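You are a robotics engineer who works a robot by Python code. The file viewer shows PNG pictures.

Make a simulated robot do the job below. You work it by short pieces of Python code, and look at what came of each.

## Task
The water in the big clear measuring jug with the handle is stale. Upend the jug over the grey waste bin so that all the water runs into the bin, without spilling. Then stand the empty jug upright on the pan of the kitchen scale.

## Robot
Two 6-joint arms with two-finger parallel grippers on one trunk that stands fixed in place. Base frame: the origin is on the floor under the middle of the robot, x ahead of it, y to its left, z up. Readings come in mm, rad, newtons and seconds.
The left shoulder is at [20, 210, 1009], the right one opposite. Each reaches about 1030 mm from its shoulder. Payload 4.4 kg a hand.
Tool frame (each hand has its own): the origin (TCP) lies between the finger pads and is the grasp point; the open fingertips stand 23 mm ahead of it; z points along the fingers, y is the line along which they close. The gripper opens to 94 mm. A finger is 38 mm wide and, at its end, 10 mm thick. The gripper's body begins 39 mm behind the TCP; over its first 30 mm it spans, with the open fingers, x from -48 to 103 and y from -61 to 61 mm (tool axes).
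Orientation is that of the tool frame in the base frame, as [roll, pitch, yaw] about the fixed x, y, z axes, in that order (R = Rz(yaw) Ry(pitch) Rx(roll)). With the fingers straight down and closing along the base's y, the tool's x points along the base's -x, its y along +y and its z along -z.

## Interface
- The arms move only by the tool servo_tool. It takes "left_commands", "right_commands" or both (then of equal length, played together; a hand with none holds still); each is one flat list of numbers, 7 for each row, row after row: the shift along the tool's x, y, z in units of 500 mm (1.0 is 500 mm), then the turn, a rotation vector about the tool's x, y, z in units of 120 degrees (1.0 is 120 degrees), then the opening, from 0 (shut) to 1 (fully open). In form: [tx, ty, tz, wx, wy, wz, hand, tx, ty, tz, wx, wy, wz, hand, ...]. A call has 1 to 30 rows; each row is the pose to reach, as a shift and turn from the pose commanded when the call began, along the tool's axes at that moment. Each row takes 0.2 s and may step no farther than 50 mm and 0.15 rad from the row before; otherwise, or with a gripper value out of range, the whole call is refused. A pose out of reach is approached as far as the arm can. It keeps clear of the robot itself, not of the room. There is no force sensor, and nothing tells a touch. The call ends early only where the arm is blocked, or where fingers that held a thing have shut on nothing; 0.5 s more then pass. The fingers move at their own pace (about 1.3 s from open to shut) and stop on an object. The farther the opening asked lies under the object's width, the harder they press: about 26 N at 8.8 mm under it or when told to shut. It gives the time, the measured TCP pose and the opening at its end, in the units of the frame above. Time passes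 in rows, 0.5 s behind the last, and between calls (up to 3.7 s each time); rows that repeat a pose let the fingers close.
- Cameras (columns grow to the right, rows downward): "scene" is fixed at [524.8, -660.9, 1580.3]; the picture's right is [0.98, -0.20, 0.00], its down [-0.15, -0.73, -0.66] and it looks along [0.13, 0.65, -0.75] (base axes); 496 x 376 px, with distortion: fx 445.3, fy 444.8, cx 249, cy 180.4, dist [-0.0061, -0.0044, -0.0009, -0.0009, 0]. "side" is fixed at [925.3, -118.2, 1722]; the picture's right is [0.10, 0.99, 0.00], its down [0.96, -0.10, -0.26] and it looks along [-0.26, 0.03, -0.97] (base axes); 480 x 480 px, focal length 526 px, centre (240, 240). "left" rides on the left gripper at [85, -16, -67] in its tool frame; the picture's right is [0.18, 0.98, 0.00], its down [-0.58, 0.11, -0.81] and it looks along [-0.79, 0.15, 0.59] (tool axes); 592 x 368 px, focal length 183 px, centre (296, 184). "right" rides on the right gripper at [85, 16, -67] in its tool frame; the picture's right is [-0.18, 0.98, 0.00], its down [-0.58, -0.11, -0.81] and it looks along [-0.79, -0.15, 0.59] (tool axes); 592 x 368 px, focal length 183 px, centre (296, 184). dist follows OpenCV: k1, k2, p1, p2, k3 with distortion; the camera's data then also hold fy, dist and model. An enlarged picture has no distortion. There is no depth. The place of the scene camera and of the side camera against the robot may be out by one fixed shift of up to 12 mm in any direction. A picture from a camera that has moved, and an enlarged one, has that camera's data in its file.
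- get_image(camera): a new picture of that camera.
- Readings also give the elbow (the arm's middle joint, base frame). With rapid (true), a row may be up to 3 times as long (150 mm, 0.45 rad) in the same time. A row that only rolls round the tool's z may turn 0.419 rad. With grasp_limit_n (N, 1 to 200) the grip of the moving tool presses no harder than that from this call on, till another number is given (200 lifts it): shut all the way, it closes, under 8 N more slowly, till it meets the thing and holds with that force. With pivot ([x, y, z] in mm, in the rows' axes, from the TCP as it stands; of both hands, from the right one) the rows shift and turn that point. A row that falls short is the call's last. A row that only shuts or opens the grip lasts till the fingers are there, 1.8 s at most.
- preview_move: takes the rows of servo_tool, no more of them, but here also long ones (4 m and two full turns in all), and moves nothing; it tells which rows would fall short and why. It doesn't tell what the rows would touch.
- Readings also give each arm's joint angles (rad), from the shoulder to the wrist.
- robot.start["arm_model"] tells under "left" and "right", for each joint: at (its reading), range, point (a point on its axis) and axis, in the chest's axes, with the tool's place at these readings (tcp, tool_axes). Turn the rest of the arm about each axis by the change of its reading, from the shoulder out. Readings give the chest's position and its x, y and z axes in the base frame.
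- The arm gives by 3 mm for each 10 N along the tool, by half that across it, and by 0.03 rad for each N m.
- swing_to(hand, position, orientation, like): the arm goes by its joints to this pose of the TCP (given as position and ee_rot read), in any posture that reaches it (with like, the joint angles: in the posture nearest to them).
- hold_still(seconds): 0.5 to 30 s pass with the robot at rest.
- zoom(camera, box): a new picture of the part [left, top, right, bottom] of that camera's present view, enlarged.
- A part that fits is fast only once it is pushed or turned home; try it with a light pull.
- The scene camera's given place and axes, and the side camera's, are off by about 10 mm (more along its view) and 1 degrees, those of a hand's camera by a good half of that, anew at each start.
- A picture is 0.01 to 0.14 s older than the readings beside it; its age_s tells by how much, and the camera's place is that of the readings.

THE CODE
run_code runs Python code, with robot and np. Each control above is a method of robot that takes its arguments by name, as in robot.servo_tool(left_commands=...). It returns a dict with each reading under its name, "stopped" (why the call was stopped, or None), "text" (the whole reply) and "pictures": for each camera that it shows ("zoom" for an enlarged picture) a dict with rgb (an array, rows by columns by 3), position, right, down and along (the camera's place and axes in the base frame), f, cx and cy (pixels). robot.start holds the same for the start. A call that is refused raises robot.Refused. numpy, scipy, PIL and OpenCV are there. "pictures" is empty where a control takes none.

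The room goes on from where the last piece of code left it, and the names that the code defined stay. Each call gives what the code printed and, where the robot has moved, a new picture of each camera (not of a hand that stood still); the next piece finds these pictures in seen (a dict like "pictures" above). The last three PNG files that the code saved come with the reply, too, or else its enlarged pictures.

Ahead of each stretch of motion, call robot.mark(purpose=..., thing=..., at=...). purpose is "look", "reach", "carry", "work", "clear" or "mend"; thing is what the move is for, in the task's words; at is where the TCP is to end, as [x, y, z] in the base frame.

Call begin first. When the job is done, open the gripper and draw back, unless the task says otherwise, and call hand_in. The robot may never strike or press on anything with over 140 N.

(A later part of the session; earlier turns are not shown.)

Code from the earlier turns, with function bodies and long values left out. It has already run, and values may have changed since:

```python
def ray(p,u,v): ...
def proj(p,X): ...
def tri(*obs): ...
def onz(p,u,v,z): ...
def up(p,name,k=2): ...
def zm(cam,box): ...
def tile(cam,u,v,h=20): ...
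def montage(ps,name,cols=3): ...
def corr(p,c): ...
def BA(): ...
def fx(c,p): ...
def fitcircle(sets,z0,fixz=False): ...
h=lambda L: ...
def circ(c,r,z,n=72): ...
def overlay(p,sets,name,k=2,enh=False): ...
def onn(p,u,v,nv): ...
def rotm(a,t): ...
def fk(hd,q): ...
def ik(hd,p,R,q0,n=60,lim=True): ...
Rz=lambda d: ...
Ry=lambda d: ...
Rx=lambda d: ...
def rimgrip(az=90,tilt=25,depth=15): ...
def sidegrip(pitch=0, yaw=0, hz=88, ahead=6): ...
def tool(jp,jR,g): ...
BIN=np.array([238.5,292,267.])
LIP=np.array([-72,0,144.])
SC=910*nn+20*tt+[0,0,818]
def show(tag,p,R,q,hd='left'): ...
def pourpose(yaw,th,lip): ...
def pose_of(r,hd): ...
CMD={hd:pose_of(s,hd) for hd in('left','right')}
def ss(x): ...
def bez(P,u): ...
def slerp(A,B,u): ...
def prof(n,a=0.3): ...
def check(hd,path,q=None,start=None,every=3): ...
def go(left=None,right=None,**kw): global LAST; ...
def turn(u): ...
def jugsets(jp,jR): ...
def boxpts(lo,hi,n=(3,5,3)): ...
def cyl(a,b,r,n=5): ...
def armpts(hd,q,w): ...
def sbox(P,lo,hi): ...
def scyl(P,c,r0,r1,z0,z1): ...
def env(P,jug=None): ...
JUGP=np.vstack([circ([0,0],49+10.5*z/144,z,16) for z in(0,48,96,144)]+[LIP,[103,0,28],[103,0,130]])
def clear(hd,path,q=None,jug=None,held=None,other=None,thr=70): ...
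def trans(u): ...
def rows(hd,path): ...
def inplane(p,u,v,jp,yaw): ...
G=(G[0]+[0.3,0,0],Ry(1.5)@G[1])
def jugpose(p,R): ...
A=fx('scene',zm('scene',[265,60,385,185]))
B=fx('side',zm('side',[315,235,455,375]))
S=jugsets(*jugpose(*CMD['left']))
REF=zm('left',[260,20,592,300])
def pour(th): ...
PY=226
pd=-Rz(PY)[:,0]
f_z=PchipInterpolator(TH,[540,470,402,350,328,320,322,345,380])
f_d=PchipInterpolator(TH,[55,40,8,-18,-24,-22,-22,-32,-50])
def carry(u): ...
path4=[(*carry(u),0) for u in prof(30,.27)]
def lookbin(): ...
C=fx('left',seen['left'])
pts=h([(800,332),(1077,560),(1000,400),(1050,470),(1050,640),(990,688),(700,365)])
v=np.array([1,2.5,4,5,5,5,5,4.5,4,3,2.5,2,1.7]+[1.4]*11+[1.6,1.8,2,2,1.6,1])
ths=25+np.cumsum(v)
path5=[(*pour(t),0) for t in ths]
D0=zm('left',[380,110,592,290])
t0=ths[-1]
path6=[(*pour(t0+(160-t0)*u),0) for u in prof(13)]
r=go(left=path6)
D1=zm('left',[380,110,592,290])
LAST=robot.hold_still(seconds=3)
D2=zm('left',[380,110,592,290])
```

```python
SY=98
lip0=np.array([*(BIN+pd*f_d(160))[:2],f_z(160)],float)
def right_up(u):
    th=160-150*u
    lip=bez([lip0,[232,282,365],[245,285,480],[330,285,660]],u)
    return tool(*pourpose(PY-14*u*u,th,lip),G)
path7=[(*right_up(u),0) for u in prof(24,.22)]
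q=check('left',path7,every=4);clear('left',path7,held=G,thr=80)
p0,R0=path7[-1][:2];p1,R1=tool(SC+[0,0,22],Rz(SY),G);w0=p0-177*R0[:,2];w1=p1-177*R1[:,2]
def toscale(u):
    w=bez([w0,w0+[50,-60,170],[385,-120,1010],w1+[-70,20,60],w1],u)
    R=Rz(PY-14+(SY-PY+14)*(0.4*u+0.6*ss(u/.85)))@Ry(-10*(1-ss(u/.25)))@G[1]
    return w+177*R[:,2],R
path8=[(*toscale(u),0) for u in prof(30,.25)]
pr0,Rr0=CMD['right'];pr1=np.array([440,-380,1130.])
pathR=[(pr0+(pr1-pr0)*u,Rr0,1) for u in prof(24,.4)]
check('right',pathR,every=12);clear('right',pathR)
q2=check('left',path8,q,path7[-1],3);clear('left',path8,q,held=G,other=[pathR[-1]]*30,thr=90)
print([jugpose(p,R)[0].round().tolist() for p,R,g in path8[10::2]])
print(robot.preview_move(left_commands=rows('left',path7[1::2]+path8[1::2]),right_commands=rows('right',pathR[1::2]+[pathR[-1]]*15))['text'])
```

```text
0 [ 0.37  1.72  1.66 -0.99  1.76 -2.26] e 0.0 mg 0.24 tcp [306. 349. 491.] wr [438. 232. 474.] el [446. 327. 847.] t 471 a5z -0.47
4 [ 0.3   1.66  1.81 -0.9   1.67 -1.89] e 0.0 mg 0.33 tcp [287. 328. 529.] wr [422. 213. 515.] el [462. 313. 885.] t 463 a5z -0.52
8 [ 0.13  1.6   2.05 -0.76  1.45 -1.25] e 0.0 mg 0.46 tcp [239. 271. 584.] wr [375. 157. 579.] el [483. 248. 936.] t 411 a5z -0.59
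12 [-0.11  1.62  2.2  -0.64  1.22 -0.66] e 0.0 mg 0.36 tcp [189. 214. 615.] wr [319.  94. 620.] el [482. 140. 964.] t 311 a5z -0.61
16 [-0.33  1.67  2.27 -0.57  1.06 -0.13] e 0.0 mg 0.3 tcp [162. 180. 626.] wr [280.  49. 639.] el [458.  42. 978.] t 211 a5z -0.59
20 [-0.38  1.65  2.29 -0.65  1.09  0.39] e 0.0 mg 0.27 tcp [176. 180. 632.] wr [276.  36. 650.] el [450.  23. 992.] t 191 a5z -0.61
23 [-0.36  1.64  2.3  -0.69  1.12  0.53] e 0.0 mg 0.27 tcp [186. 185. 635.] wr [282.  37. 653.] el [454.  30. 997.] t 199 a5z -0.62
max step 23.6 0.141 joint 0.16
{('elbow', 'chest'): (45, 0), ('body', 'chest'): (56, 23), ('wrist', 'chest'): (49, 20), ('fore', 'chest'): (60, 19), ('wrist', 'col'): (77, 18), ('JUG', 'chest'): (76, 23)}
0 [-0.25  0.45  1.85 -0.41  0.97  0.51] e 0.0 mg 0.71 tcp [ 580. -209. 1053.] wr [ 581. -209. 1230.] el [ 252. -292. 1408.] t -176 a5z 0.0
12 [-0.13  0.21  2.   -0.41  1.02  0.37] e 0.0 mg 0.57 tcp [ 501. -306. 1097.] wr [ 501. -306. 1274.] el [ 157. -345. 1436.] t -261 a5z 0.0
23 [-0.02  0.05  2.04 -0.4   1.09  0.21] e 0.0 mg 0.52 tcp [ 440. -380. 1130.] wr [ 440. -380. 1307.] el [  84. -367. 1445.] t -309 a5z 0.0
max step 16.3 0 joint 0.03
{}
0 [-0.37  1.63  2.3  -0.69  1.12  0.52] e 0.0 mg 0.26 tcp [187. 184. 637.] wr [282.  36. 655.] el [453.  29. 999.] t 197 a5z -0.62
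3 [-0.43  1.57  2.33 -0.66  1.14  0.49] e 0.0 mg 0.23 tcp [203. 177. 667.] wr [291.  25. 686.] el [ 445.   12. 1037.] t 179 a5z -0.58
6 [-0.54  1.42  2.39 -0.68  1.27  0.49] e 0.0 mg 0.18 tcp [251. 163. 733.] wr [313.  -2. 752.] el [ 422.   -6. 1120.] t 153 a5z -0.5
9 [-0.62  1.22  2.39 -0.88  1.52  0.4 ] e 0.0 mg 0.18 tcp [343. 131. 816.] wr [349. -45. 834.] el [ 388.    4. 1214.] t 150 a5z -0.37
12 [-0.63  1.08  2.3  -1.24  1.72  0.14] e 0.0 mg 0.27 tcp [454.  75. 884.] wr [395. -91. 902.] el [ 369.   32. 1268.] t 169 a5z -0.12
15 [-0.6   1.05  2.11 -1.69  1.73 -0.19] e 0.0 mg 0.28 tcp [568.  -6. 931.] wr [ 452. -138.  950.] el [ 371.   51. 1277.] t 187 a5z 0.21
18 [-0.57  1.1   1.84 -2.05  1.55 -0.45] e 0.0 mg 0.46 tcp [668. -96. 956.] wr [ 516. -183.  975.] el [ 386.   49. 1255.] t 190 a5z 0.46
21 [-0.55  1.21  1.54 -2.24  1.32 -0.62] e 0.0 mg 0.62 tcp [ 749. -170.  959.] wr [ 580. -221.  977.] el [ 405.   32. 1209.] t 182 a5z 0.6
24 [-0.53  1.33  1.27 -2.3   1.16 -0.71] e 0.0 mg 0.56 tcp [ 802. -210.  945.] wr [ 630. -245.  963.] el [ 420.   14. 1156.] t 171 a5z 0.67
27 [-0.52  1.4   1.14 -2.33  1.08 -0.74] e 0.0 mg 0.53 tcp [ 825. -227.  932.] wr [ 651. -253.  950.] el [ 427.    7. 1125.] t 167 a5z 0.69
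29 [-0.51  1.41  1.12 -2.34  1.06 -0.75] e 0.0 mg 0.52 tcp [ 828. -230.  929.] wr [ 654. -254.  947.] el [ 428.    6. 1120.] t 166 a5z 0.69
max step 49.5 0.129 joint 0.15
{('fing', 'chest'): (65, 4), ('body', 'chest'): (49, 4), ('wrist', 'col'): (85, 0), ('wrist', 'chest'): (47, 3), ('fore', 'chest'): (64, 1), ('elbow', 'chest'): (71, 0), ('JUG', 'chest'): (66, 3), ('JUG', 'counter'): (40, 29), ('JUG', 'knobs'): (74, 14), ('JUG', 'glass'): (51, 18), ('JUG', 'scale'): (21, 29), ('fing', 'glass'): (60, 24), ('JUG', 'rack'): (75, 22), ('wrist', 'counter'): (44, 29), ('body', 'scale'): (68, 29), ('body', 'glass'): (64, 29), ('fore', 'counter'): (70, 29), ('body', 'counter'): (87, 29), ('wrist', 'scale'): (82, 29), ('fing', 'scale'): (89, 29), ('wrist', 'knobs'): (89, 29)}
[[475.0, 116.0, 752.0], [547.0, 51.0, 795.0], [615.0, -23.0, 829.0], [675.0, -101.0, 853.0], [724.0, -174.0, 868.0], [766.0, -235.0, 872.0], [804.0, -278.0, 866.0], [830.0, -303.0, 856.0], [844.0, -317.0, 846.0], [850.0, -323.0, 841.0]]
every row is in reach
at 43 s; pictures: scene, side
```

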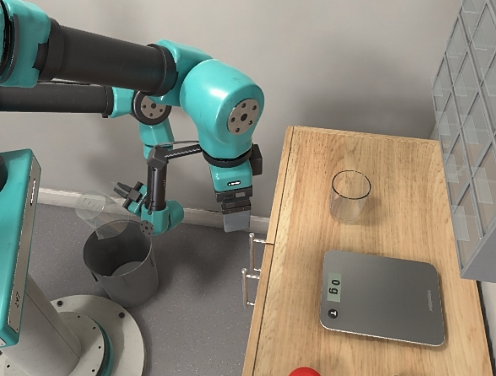

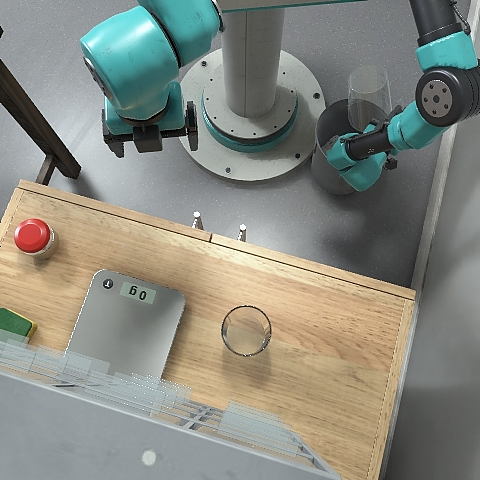

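```python
def right_up(u):
    th=160-150*u
    lip=bez([lip0,[235,285,365],[265,292,465],[405,290,655]],u)
    return tool(*pourpose(PY-14*u*u,th,lip),G)
path7=[(*right_up(u),0) for u in prof(24,.22)]
q=check('left',path7,every=12);clear('left',path7,held=G,thr=80)
p0,R0=path7[-1][:2];w0=p0-177*R0[:,2]
def toscale(u):
    w=bez([w0,w0+[25,-60,170],[395,-125,1010],w1+[-70,20,60],w1],u)
    R=Rz(PY-14+(SY-PY+14)*(0.4*u+0.6*ss(u/.85)))@Ry(-10*(1-ss(u/.25)))@G[1]
    return w+177*R[:,2],R
path8=[(*toscale(u),0) for u in prof(30,.25)]
q2=check('left',path8,q,path7[-1],15);clear('left',path8[:24],q,held=G,other=[pathR[-1]]*30,thr=80)
pv=robot.preview_move(left_commands=rows('left',path7[1::2]+path8[1::2]),right_commands=rows('right',pathR[1::2]+[pathR[-1]]*15))['text'];print(pv)
dmin=min(min(env(JUGP@jugpose(p,R)[1].T+jugpose(p,R)[0]).values()) for p,R,g in path8[:24]);print(dmin)
assert 'every row' in pv and dmin>35
robot.mark(purpose='carry',thing='empty measuring jug (to the pan of the kitchen scale)',at=tool(SC,Rz(SY),G)[0].round().tolist())
r=go(left=path7,right=pathR)
if not r['stopped']: r=go(left=path8)
A=fx('scene',zm('scene',[290,170,480,360]));B=fx('side',zm('side',[20,220,220,420]))
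S=jugsets(*jugpose(*pose_of(r,'left')))+[circ(SC,49,818)];overlay(A,S,'a.png',2,True);overlay(B,S,'b.png',2,True)
montage([REF,zm('left',[260,20,592,300])],'c.png',2)
```

```text
0 [ 0.37  1.72  1.66 -0.99  1.76 -2.26] e 0.0 mg 0.24 tcp [306. 349. 491.] wr [438. 232. 474.] el [446. 327. 848.] t 471 a5z -0.47
12 [-0.08  1.61  2.15 -0.66  1.28 -0.68] e 0.0 mg 0.41 tcp [211. 219. 608.] wr [341.  99. 613.] el [484. 156. 964.] t 326 a5z -0.59
23 [-0.26  1.57  2.17 -0.74  1.32  0.44] e 0.0 mg 0.4 tcp [261. 190. 630.] wr [357.  42. 648.] el [ 473.   85. 1012.] t 256 a5z -0.55
max step 21.9 0.141 joint 0.16
{('elbow', 'chest'): (45, 0)}
0 [-0.26  1.56  2.17 -0.74  1.32  0.44] e 0.0 mg 0.39 tcp [262. 189. 632.] wr [357.  41. 650.] el [ 472.   84. 1015.] t 255 a5z -0.55
15 [-0.58  1.06  2.07 -1.72  1.73 -0.22] e 0.0 mg 0.28 tcp [585.  -7. 930.] wr [ 469. -139.  949.] el [ 378.   55. 1270.] t 193 a5z 0.24
29 [-0.51  1.41  1.12 -2.34  1.06 -0.75] e 0.0 mg 0.52 tcp [ 828. -230.  929.] wr [ 654. -254.  947.] el [ 428.    6. 1120.] t 166 a5z 0.69
max step 46.8 0.129 joint 0.14
{('JUG', 'counter'): (33, 14), ('JUG', 'knobs'): (72, 14), ('JUG', 'glass'): (45, 18), ('JUG', 'scale'): (42, 23), ('fing', 'glass'): (59, 23), ('JUG', 'rack'): (75, 22), ('wrist', 'counter'): (78, 23)}
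every row is in reach
33.012247407746926
Traceback (most recent call last):
  File "code25", line 17, in <module>
    assert 'every row' in pv and dmin>35
           ^^^^^^^^^^^^^^^^^^^^^^^^^^^^^
AssertionError
at 43 s; pictures: scene, side
```

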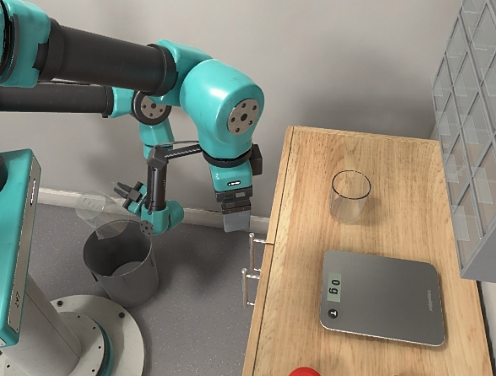

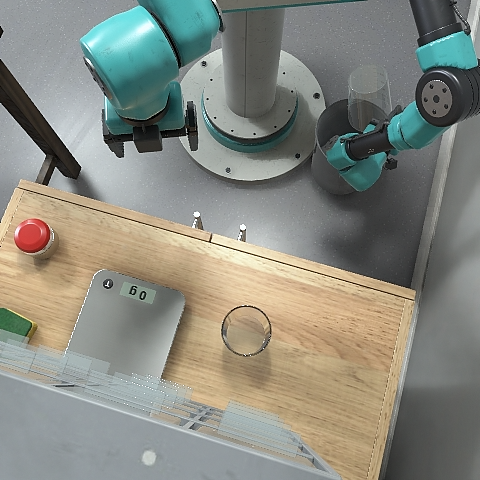

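```python
def toscale(u):
    w=bez([w0,w0+[20,-65,180],[388,-135,1035],w1+[-70,15,60],w1],u)
    R=Rz(PY-14+(SY-PY+14)*(0.4*u+0.6*ss(u/.85)))@Ry(-10*(1-ss(u/.25)))@G[1]
    return w+177*R[:,2],R
path8=[(*toscale(u),0) for u in prof(30,.25)]
q2=check('left',path8,q,path7[-1],15);clear('left',path8[:24],q,held=G,other=[pathR[-1]]*30,thr=80)
pv=robot.preview_move(left_commands=rows('left',path7[1::2]+path8[1::2]),right_commands=rows('right',pathR[1::2]+[pathR[-1]]*15))['text'];print(pv)
dmin=min(min(env(JUGP@jugpose(p,R)[1].T+jugpose(p,R)[0]).values()) for p,R,g in path8[:24]);print(dmin)
assert 'every row' in pv and dmin>35
robot.mark(purpose='carry',thing='empty measuring jug (to the pan of the kitchen scale)',at=tool(SC,Rz(SY),G)[0].round().tolist())
r=go(left=path7,right=pathR)
if not r['stopped']: r=go(left=path8)
A=fx('scene',zm('scene',[290,170,480,360]));B=fx('side',zm('side',[20,220,220,420]))
S=jugsets(*jugpose(*pose_of(r,'left')))+[circ(SC,49,818)];overlay(A,S,'a.png',2,True);overlay(B,S,'b.png',2,True)
montage([REF,zm('left',[260,20,592,300])],'c.png',2)
```

```text
0 [-0.26  1.56  2.17 -0.74  1.32  0.44] e 0.0 mg 0.39 tcp [262. 189. 632.] wr [357.  41. 650.] el [ 472.   83. 1015.] t 255 a5z -0.55
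15 [-0.6   1.04  2.07 -1.7   1.73 -0.23] e 0.0 mg 0.28 tcp [581. -13. 941.] wr [ 465. -145.  960.] el [ 370.   52. 1279.] t 188 a5z 0.26
29 [-0.51  1.41  1.12 -2.34  1.06 -0.75] e 0.0 mg 0.52 tcp [ 828. -230.  929.] wr [ 654. -254.  947.] el [ 428.    6. 1120.] t 166 a5z 0.69
max step 46.9 0.129 joint 0.14
{('JUG', 'counter'): (44, 14), ('JUG', 'glass'): (50, 18), ('JUG', 'scale'): (43, 23), ('fing', 'glass'): (62, 23), ('JUG', 'rack'): (73, 22), ('wrist', 'counter'): (79, 23)}
every row is in reach
43.438504389075206
left at [261.9 190.8 630.6] err [0.8 1.3 0.6] [-0.33  0.01  0.1 ] w 9.7 [-0.251, 1.564, 0.0, 2.169, -0.752, 1.316, 0.438]
right at [ 439.8 -381.3 1130.3] err [-0.2 -1.3  0.3] [0. 0. 0.] w 93.8 [-0.014, 0.049, 0.0, 2.044, -0.396, 1.089, 0.208]
stopped None t 48.4
left at [ 826.5 -229.2  928.5] err [-2.   0.3 -0.4] [ 0.31  0.11 -0.18] w 9.7 [-0.513, 1.407, 0.0, 1.129, -2.344, 1.063, -0.747]
stopped None t 54.9
at 55 s; pictures: scene, right, left, side, a.png, b.png, c.png
```

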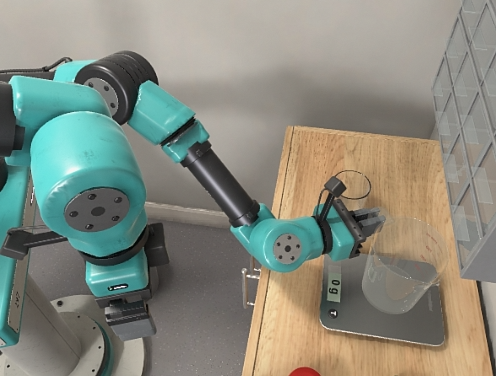

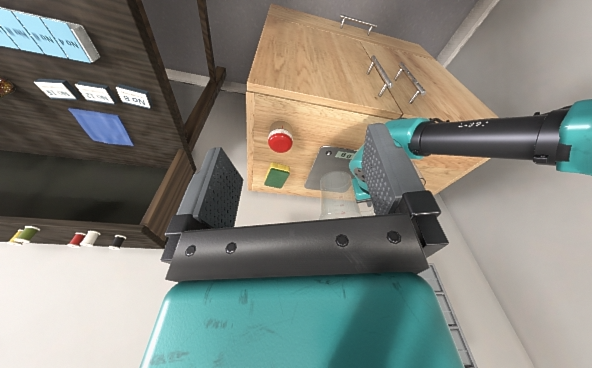

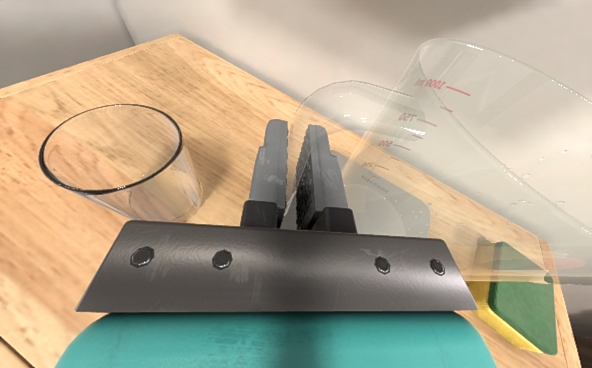

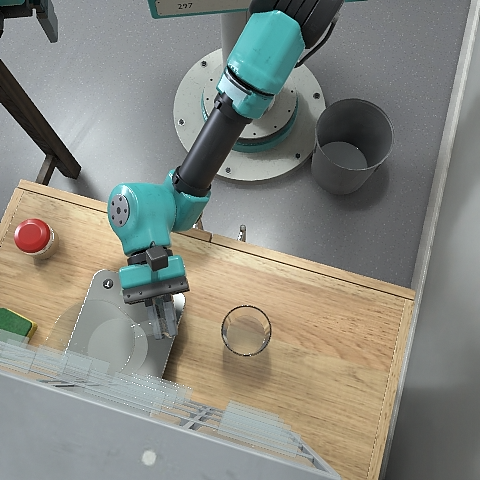

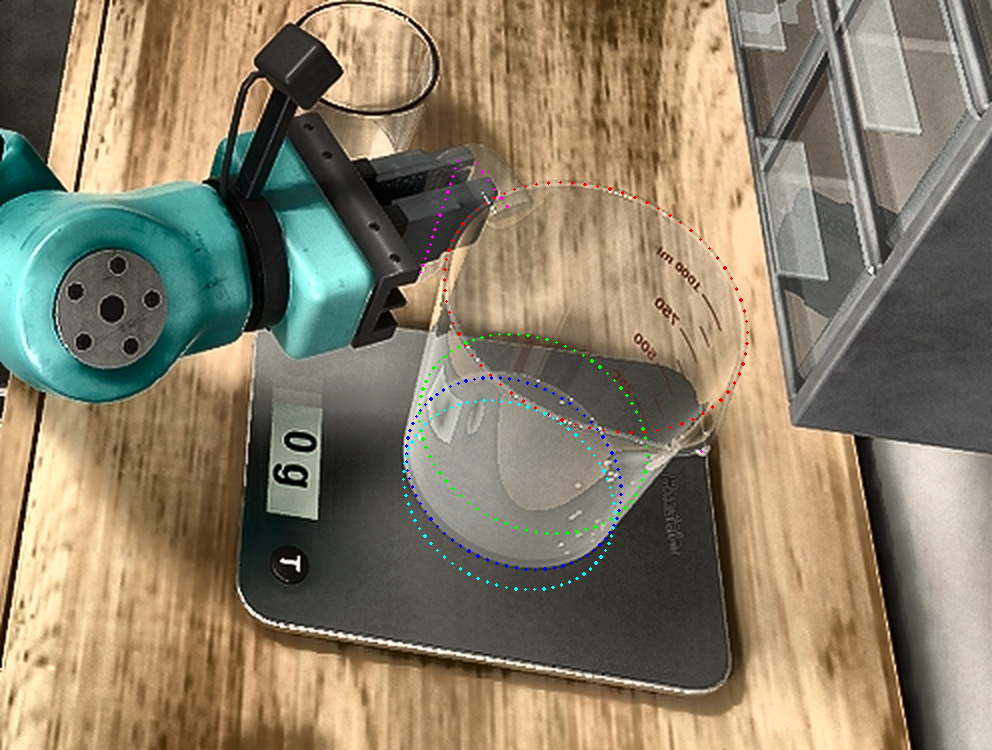

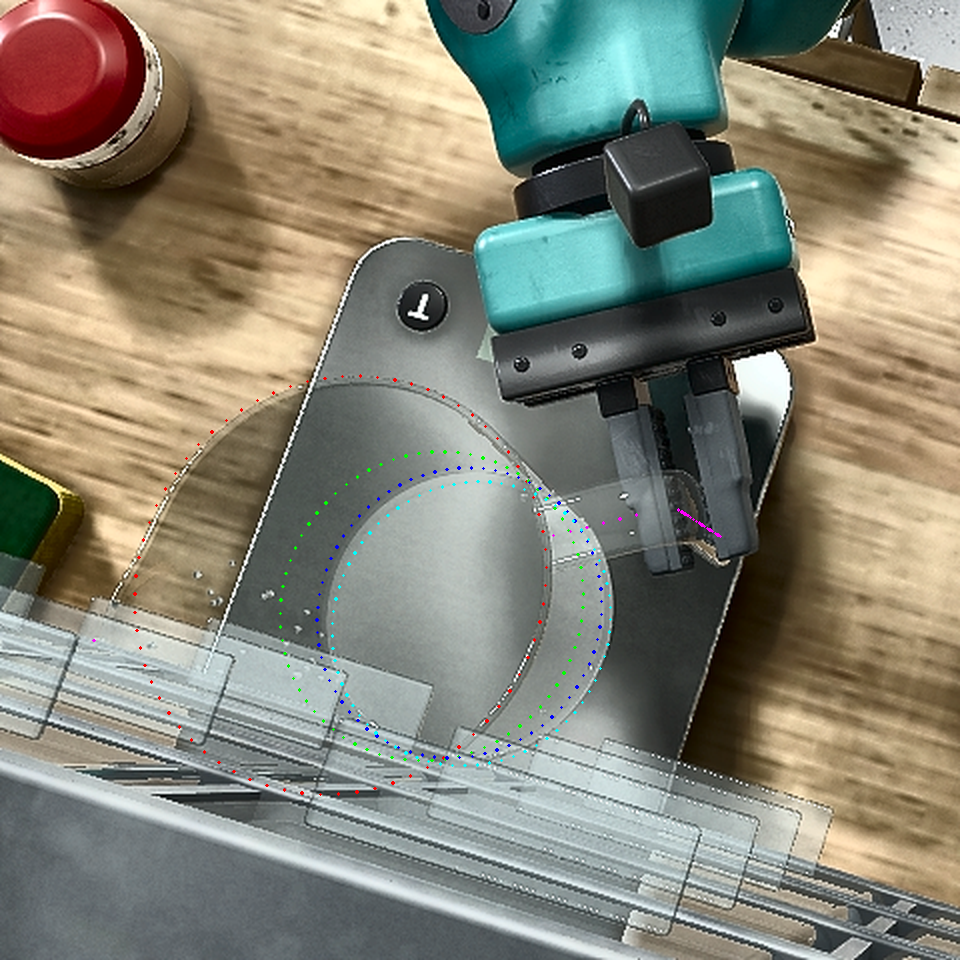

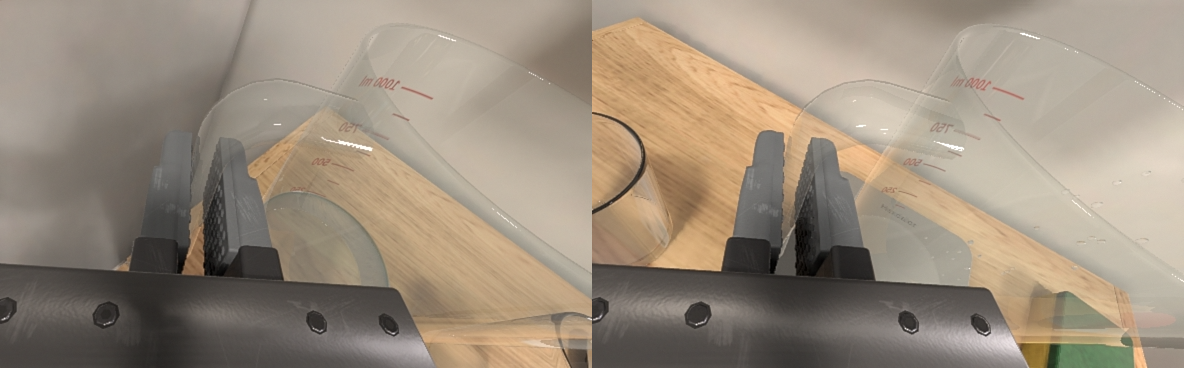

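```python
p0,R0=CMD['left'];p1,R1=tool(SC+[0,0,1.5],Rz(SY)@Ry(1),G)
robot.mark(purpose='carry',thing='empty measuring jug (onto the pan of the kitchen scale)',at=p1.round().tolist())
r=go(left=[(p0+(p1-p0)*u,slerp(R0,R1,u),0) for u in (.15,.45,.72,.88,.96,1)])
A=zm('scene',[300,190,470,360]);up(A,'a.png')
```

```text
left at [ 826.9 -227.6  908.4] err [-1.3  0.4  1.7] [-0.06  0.12 -0.23] w 9.7 [-0.503, 1.433, 0.0, 1.124, -2.363, 1.07, -0.702]
stopped None t 56.2
at 56 s; pictures: scene, left, side, a.png
```

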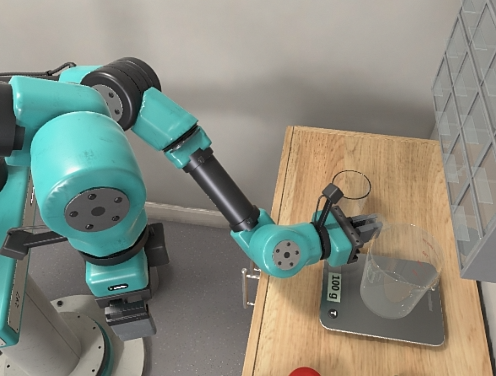

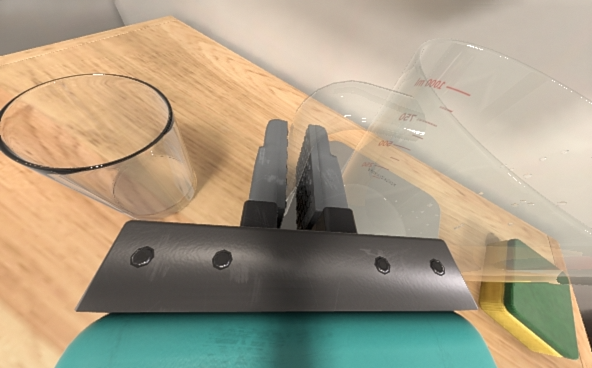

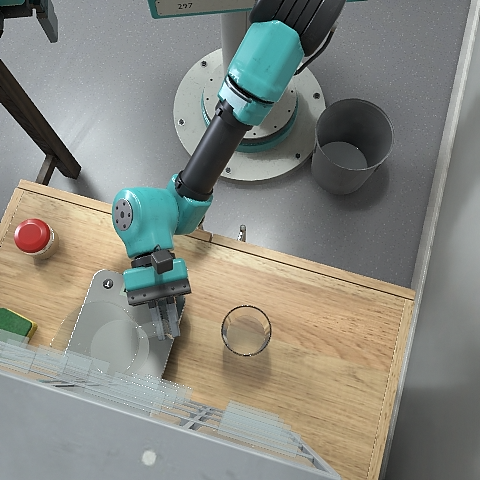

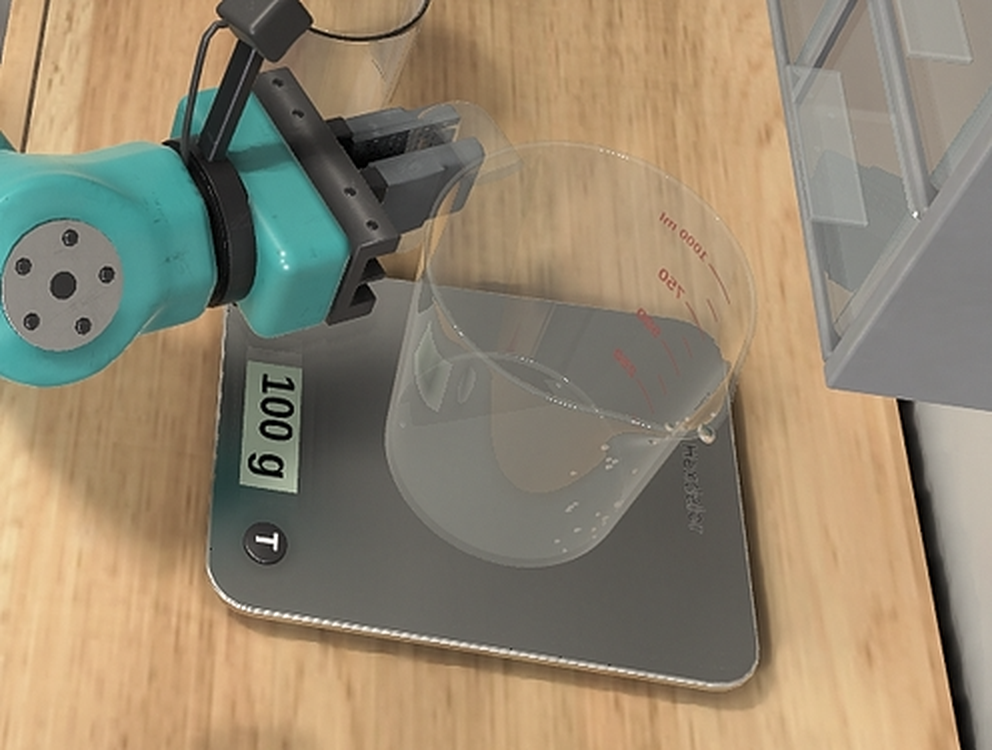

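```python
p0,R0=CMD['left'];pe=p0-R0[:,2]*145+[0,15,60]
path9=[(bez([p0,p0-R0[:,2]*70,p0-R0[:,2]*115,pe],u),R0,.38+.62*ss((u-.5)/.5)) for u in prof(11)]
check('left',path9,every=5);clear('left',path9,jug=SC,thr=50)
robot.mark(purpose='clear',thing='empty measuring jug',at=pe.round().tolist())
r=go(left=[(p0,R0,.38)]+path9)
A=zm('scene',[290,170,480,370]);B=zm('side',[270,60,440,230]);C=zm('side',[10,210,290,430]);up(A,'a.png');up(B,'b.png');up(C,'c.png')
```

```text
0 [-0.51  1.43  1.13 -2.36  1.08 -0.7 ] e 0.0 mg 0.5 tcp [ 824. -229.  907.] wr [ 650. -252.  926.] el [ 430.    5. 1109.] t 167 a5z 0.67
5 [-0.59  1.29  1.47 -2.33  1.25 -0.57] e 0.0 mg 0.53 tcp [ 733. -238.  928.] wr [ 559. -262.  946.] el [ 402.   -1. 1181.] t 150 a5z 0.58
10 [-0.66  1.15  1.66 -2.28  1.3  -0.55] e 0.0 mg 0.58 tcp [ 685. -232.  982.] wr [ 511. -256. 1000.] el [ 372.    8. 1244.] t 147 a5z 0.56
max step 22.9 0 joint 0.08
{('fing', 'glass'): (49, 0), ('fing', 'jug'): (10, 0), ('body', 'scale'): (46, 0), ('body', 'jug'): (9, 0), ('wrist', 'counter'): (24, 0)}
left at [ 682.6 -232.3  982.9] err [-2.8  0.1  1. ] [-0.13 -0.12 -0.39] w 93.6 [-0.656, 1.148, 0.0, 1.665, -2.29, 1.295, -0.546]
stopped None t 59.5
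at 60 s; pictures: scene, left, side, a.png, b.png, c.png
```

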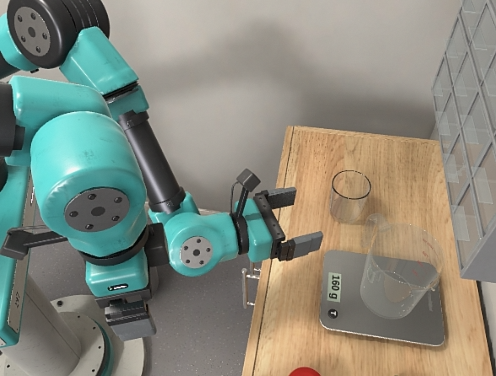

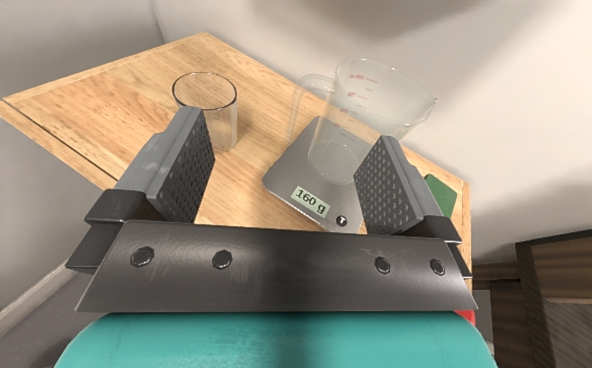

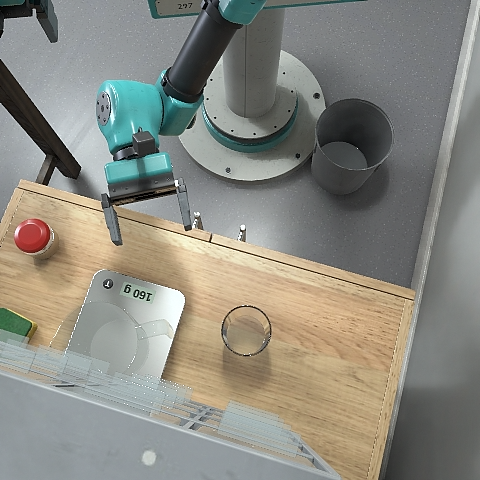

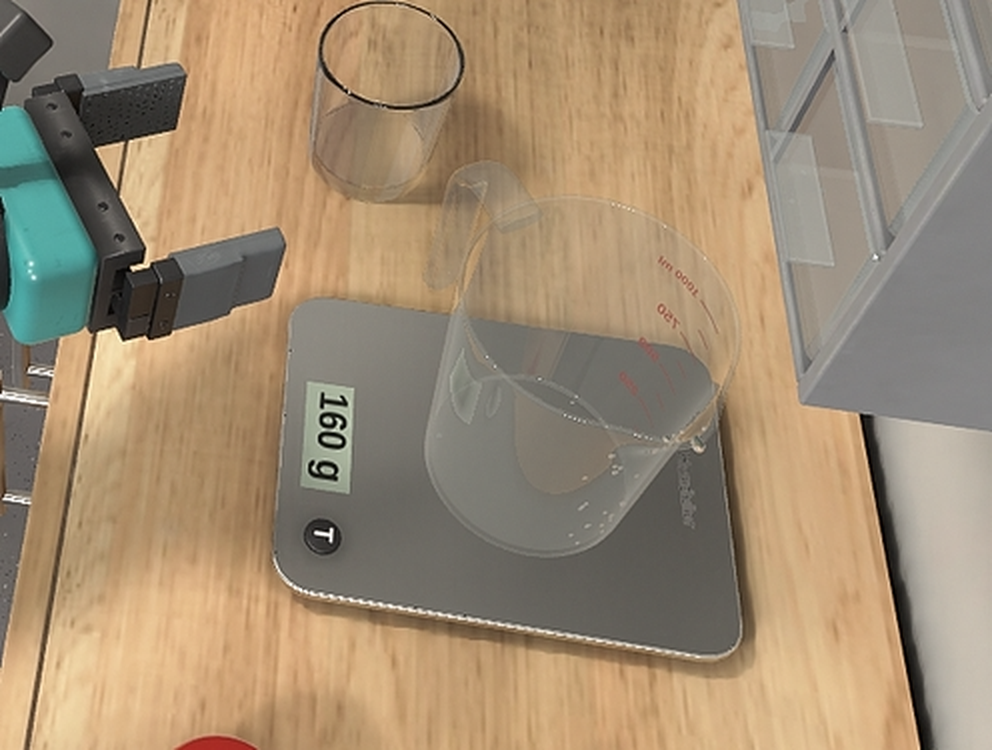

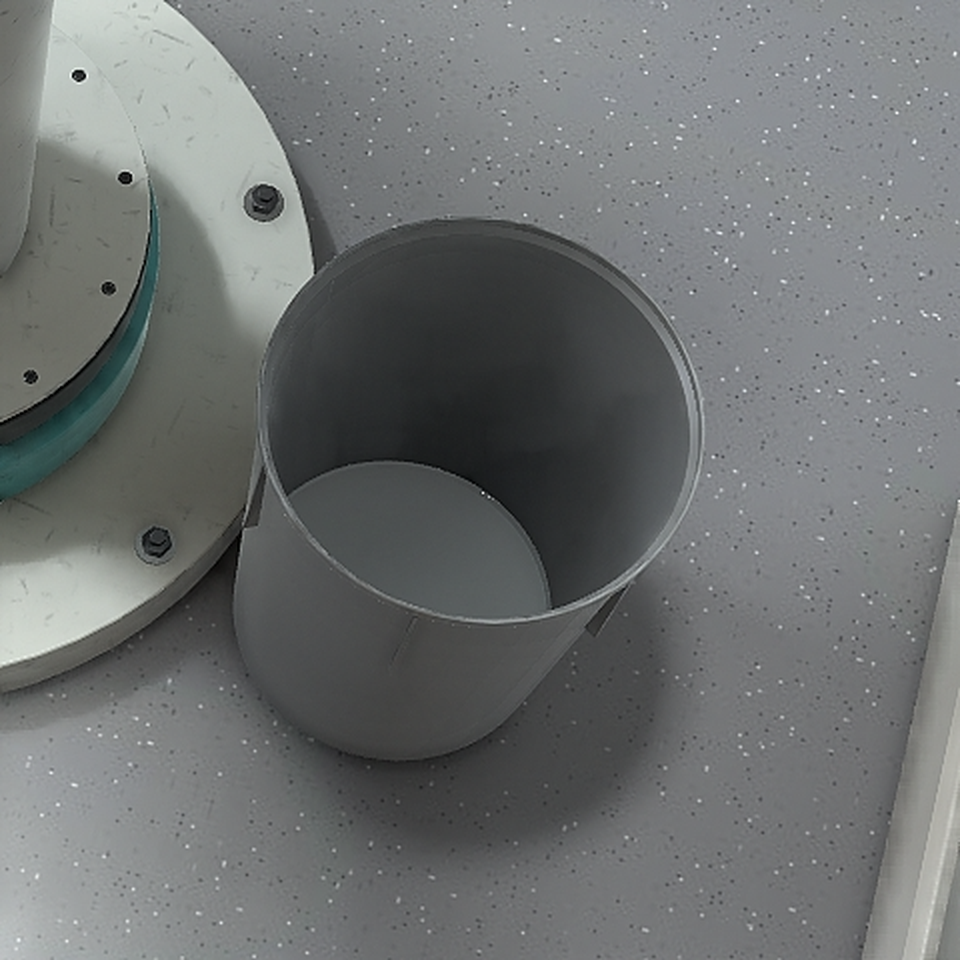

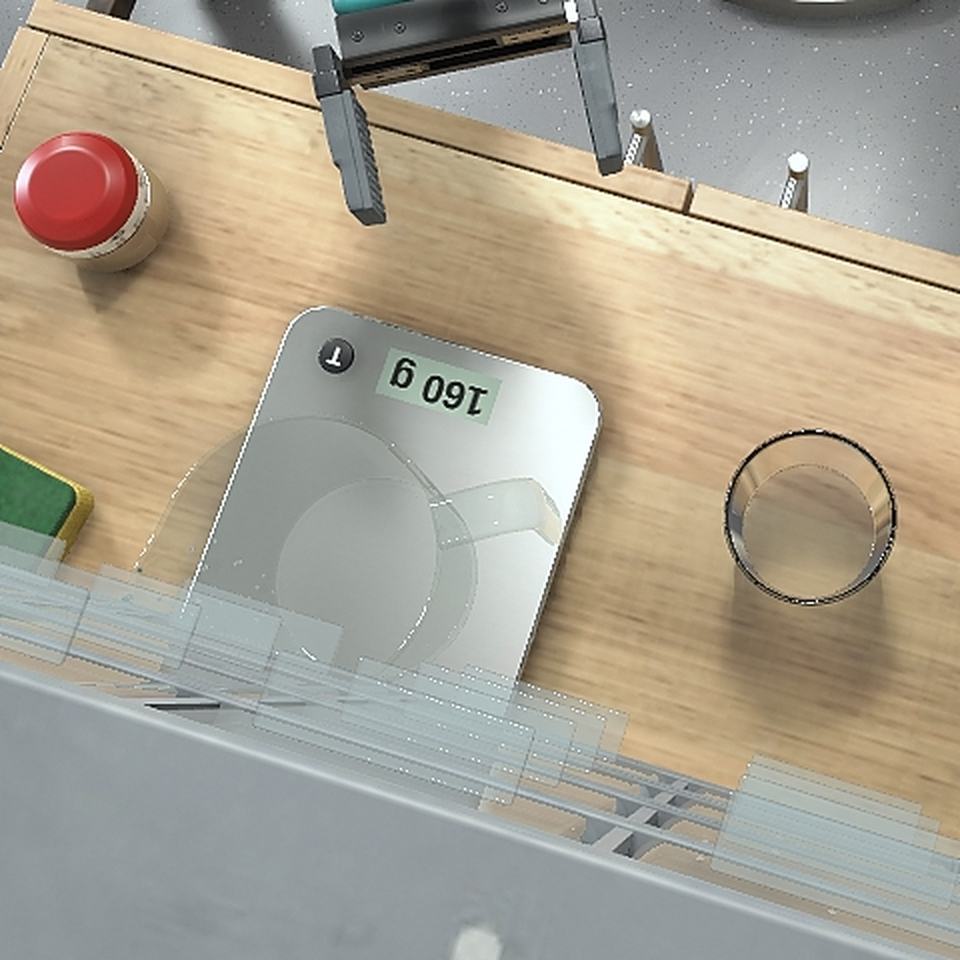

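Request:
hand_in()

```text
Handed in.
```

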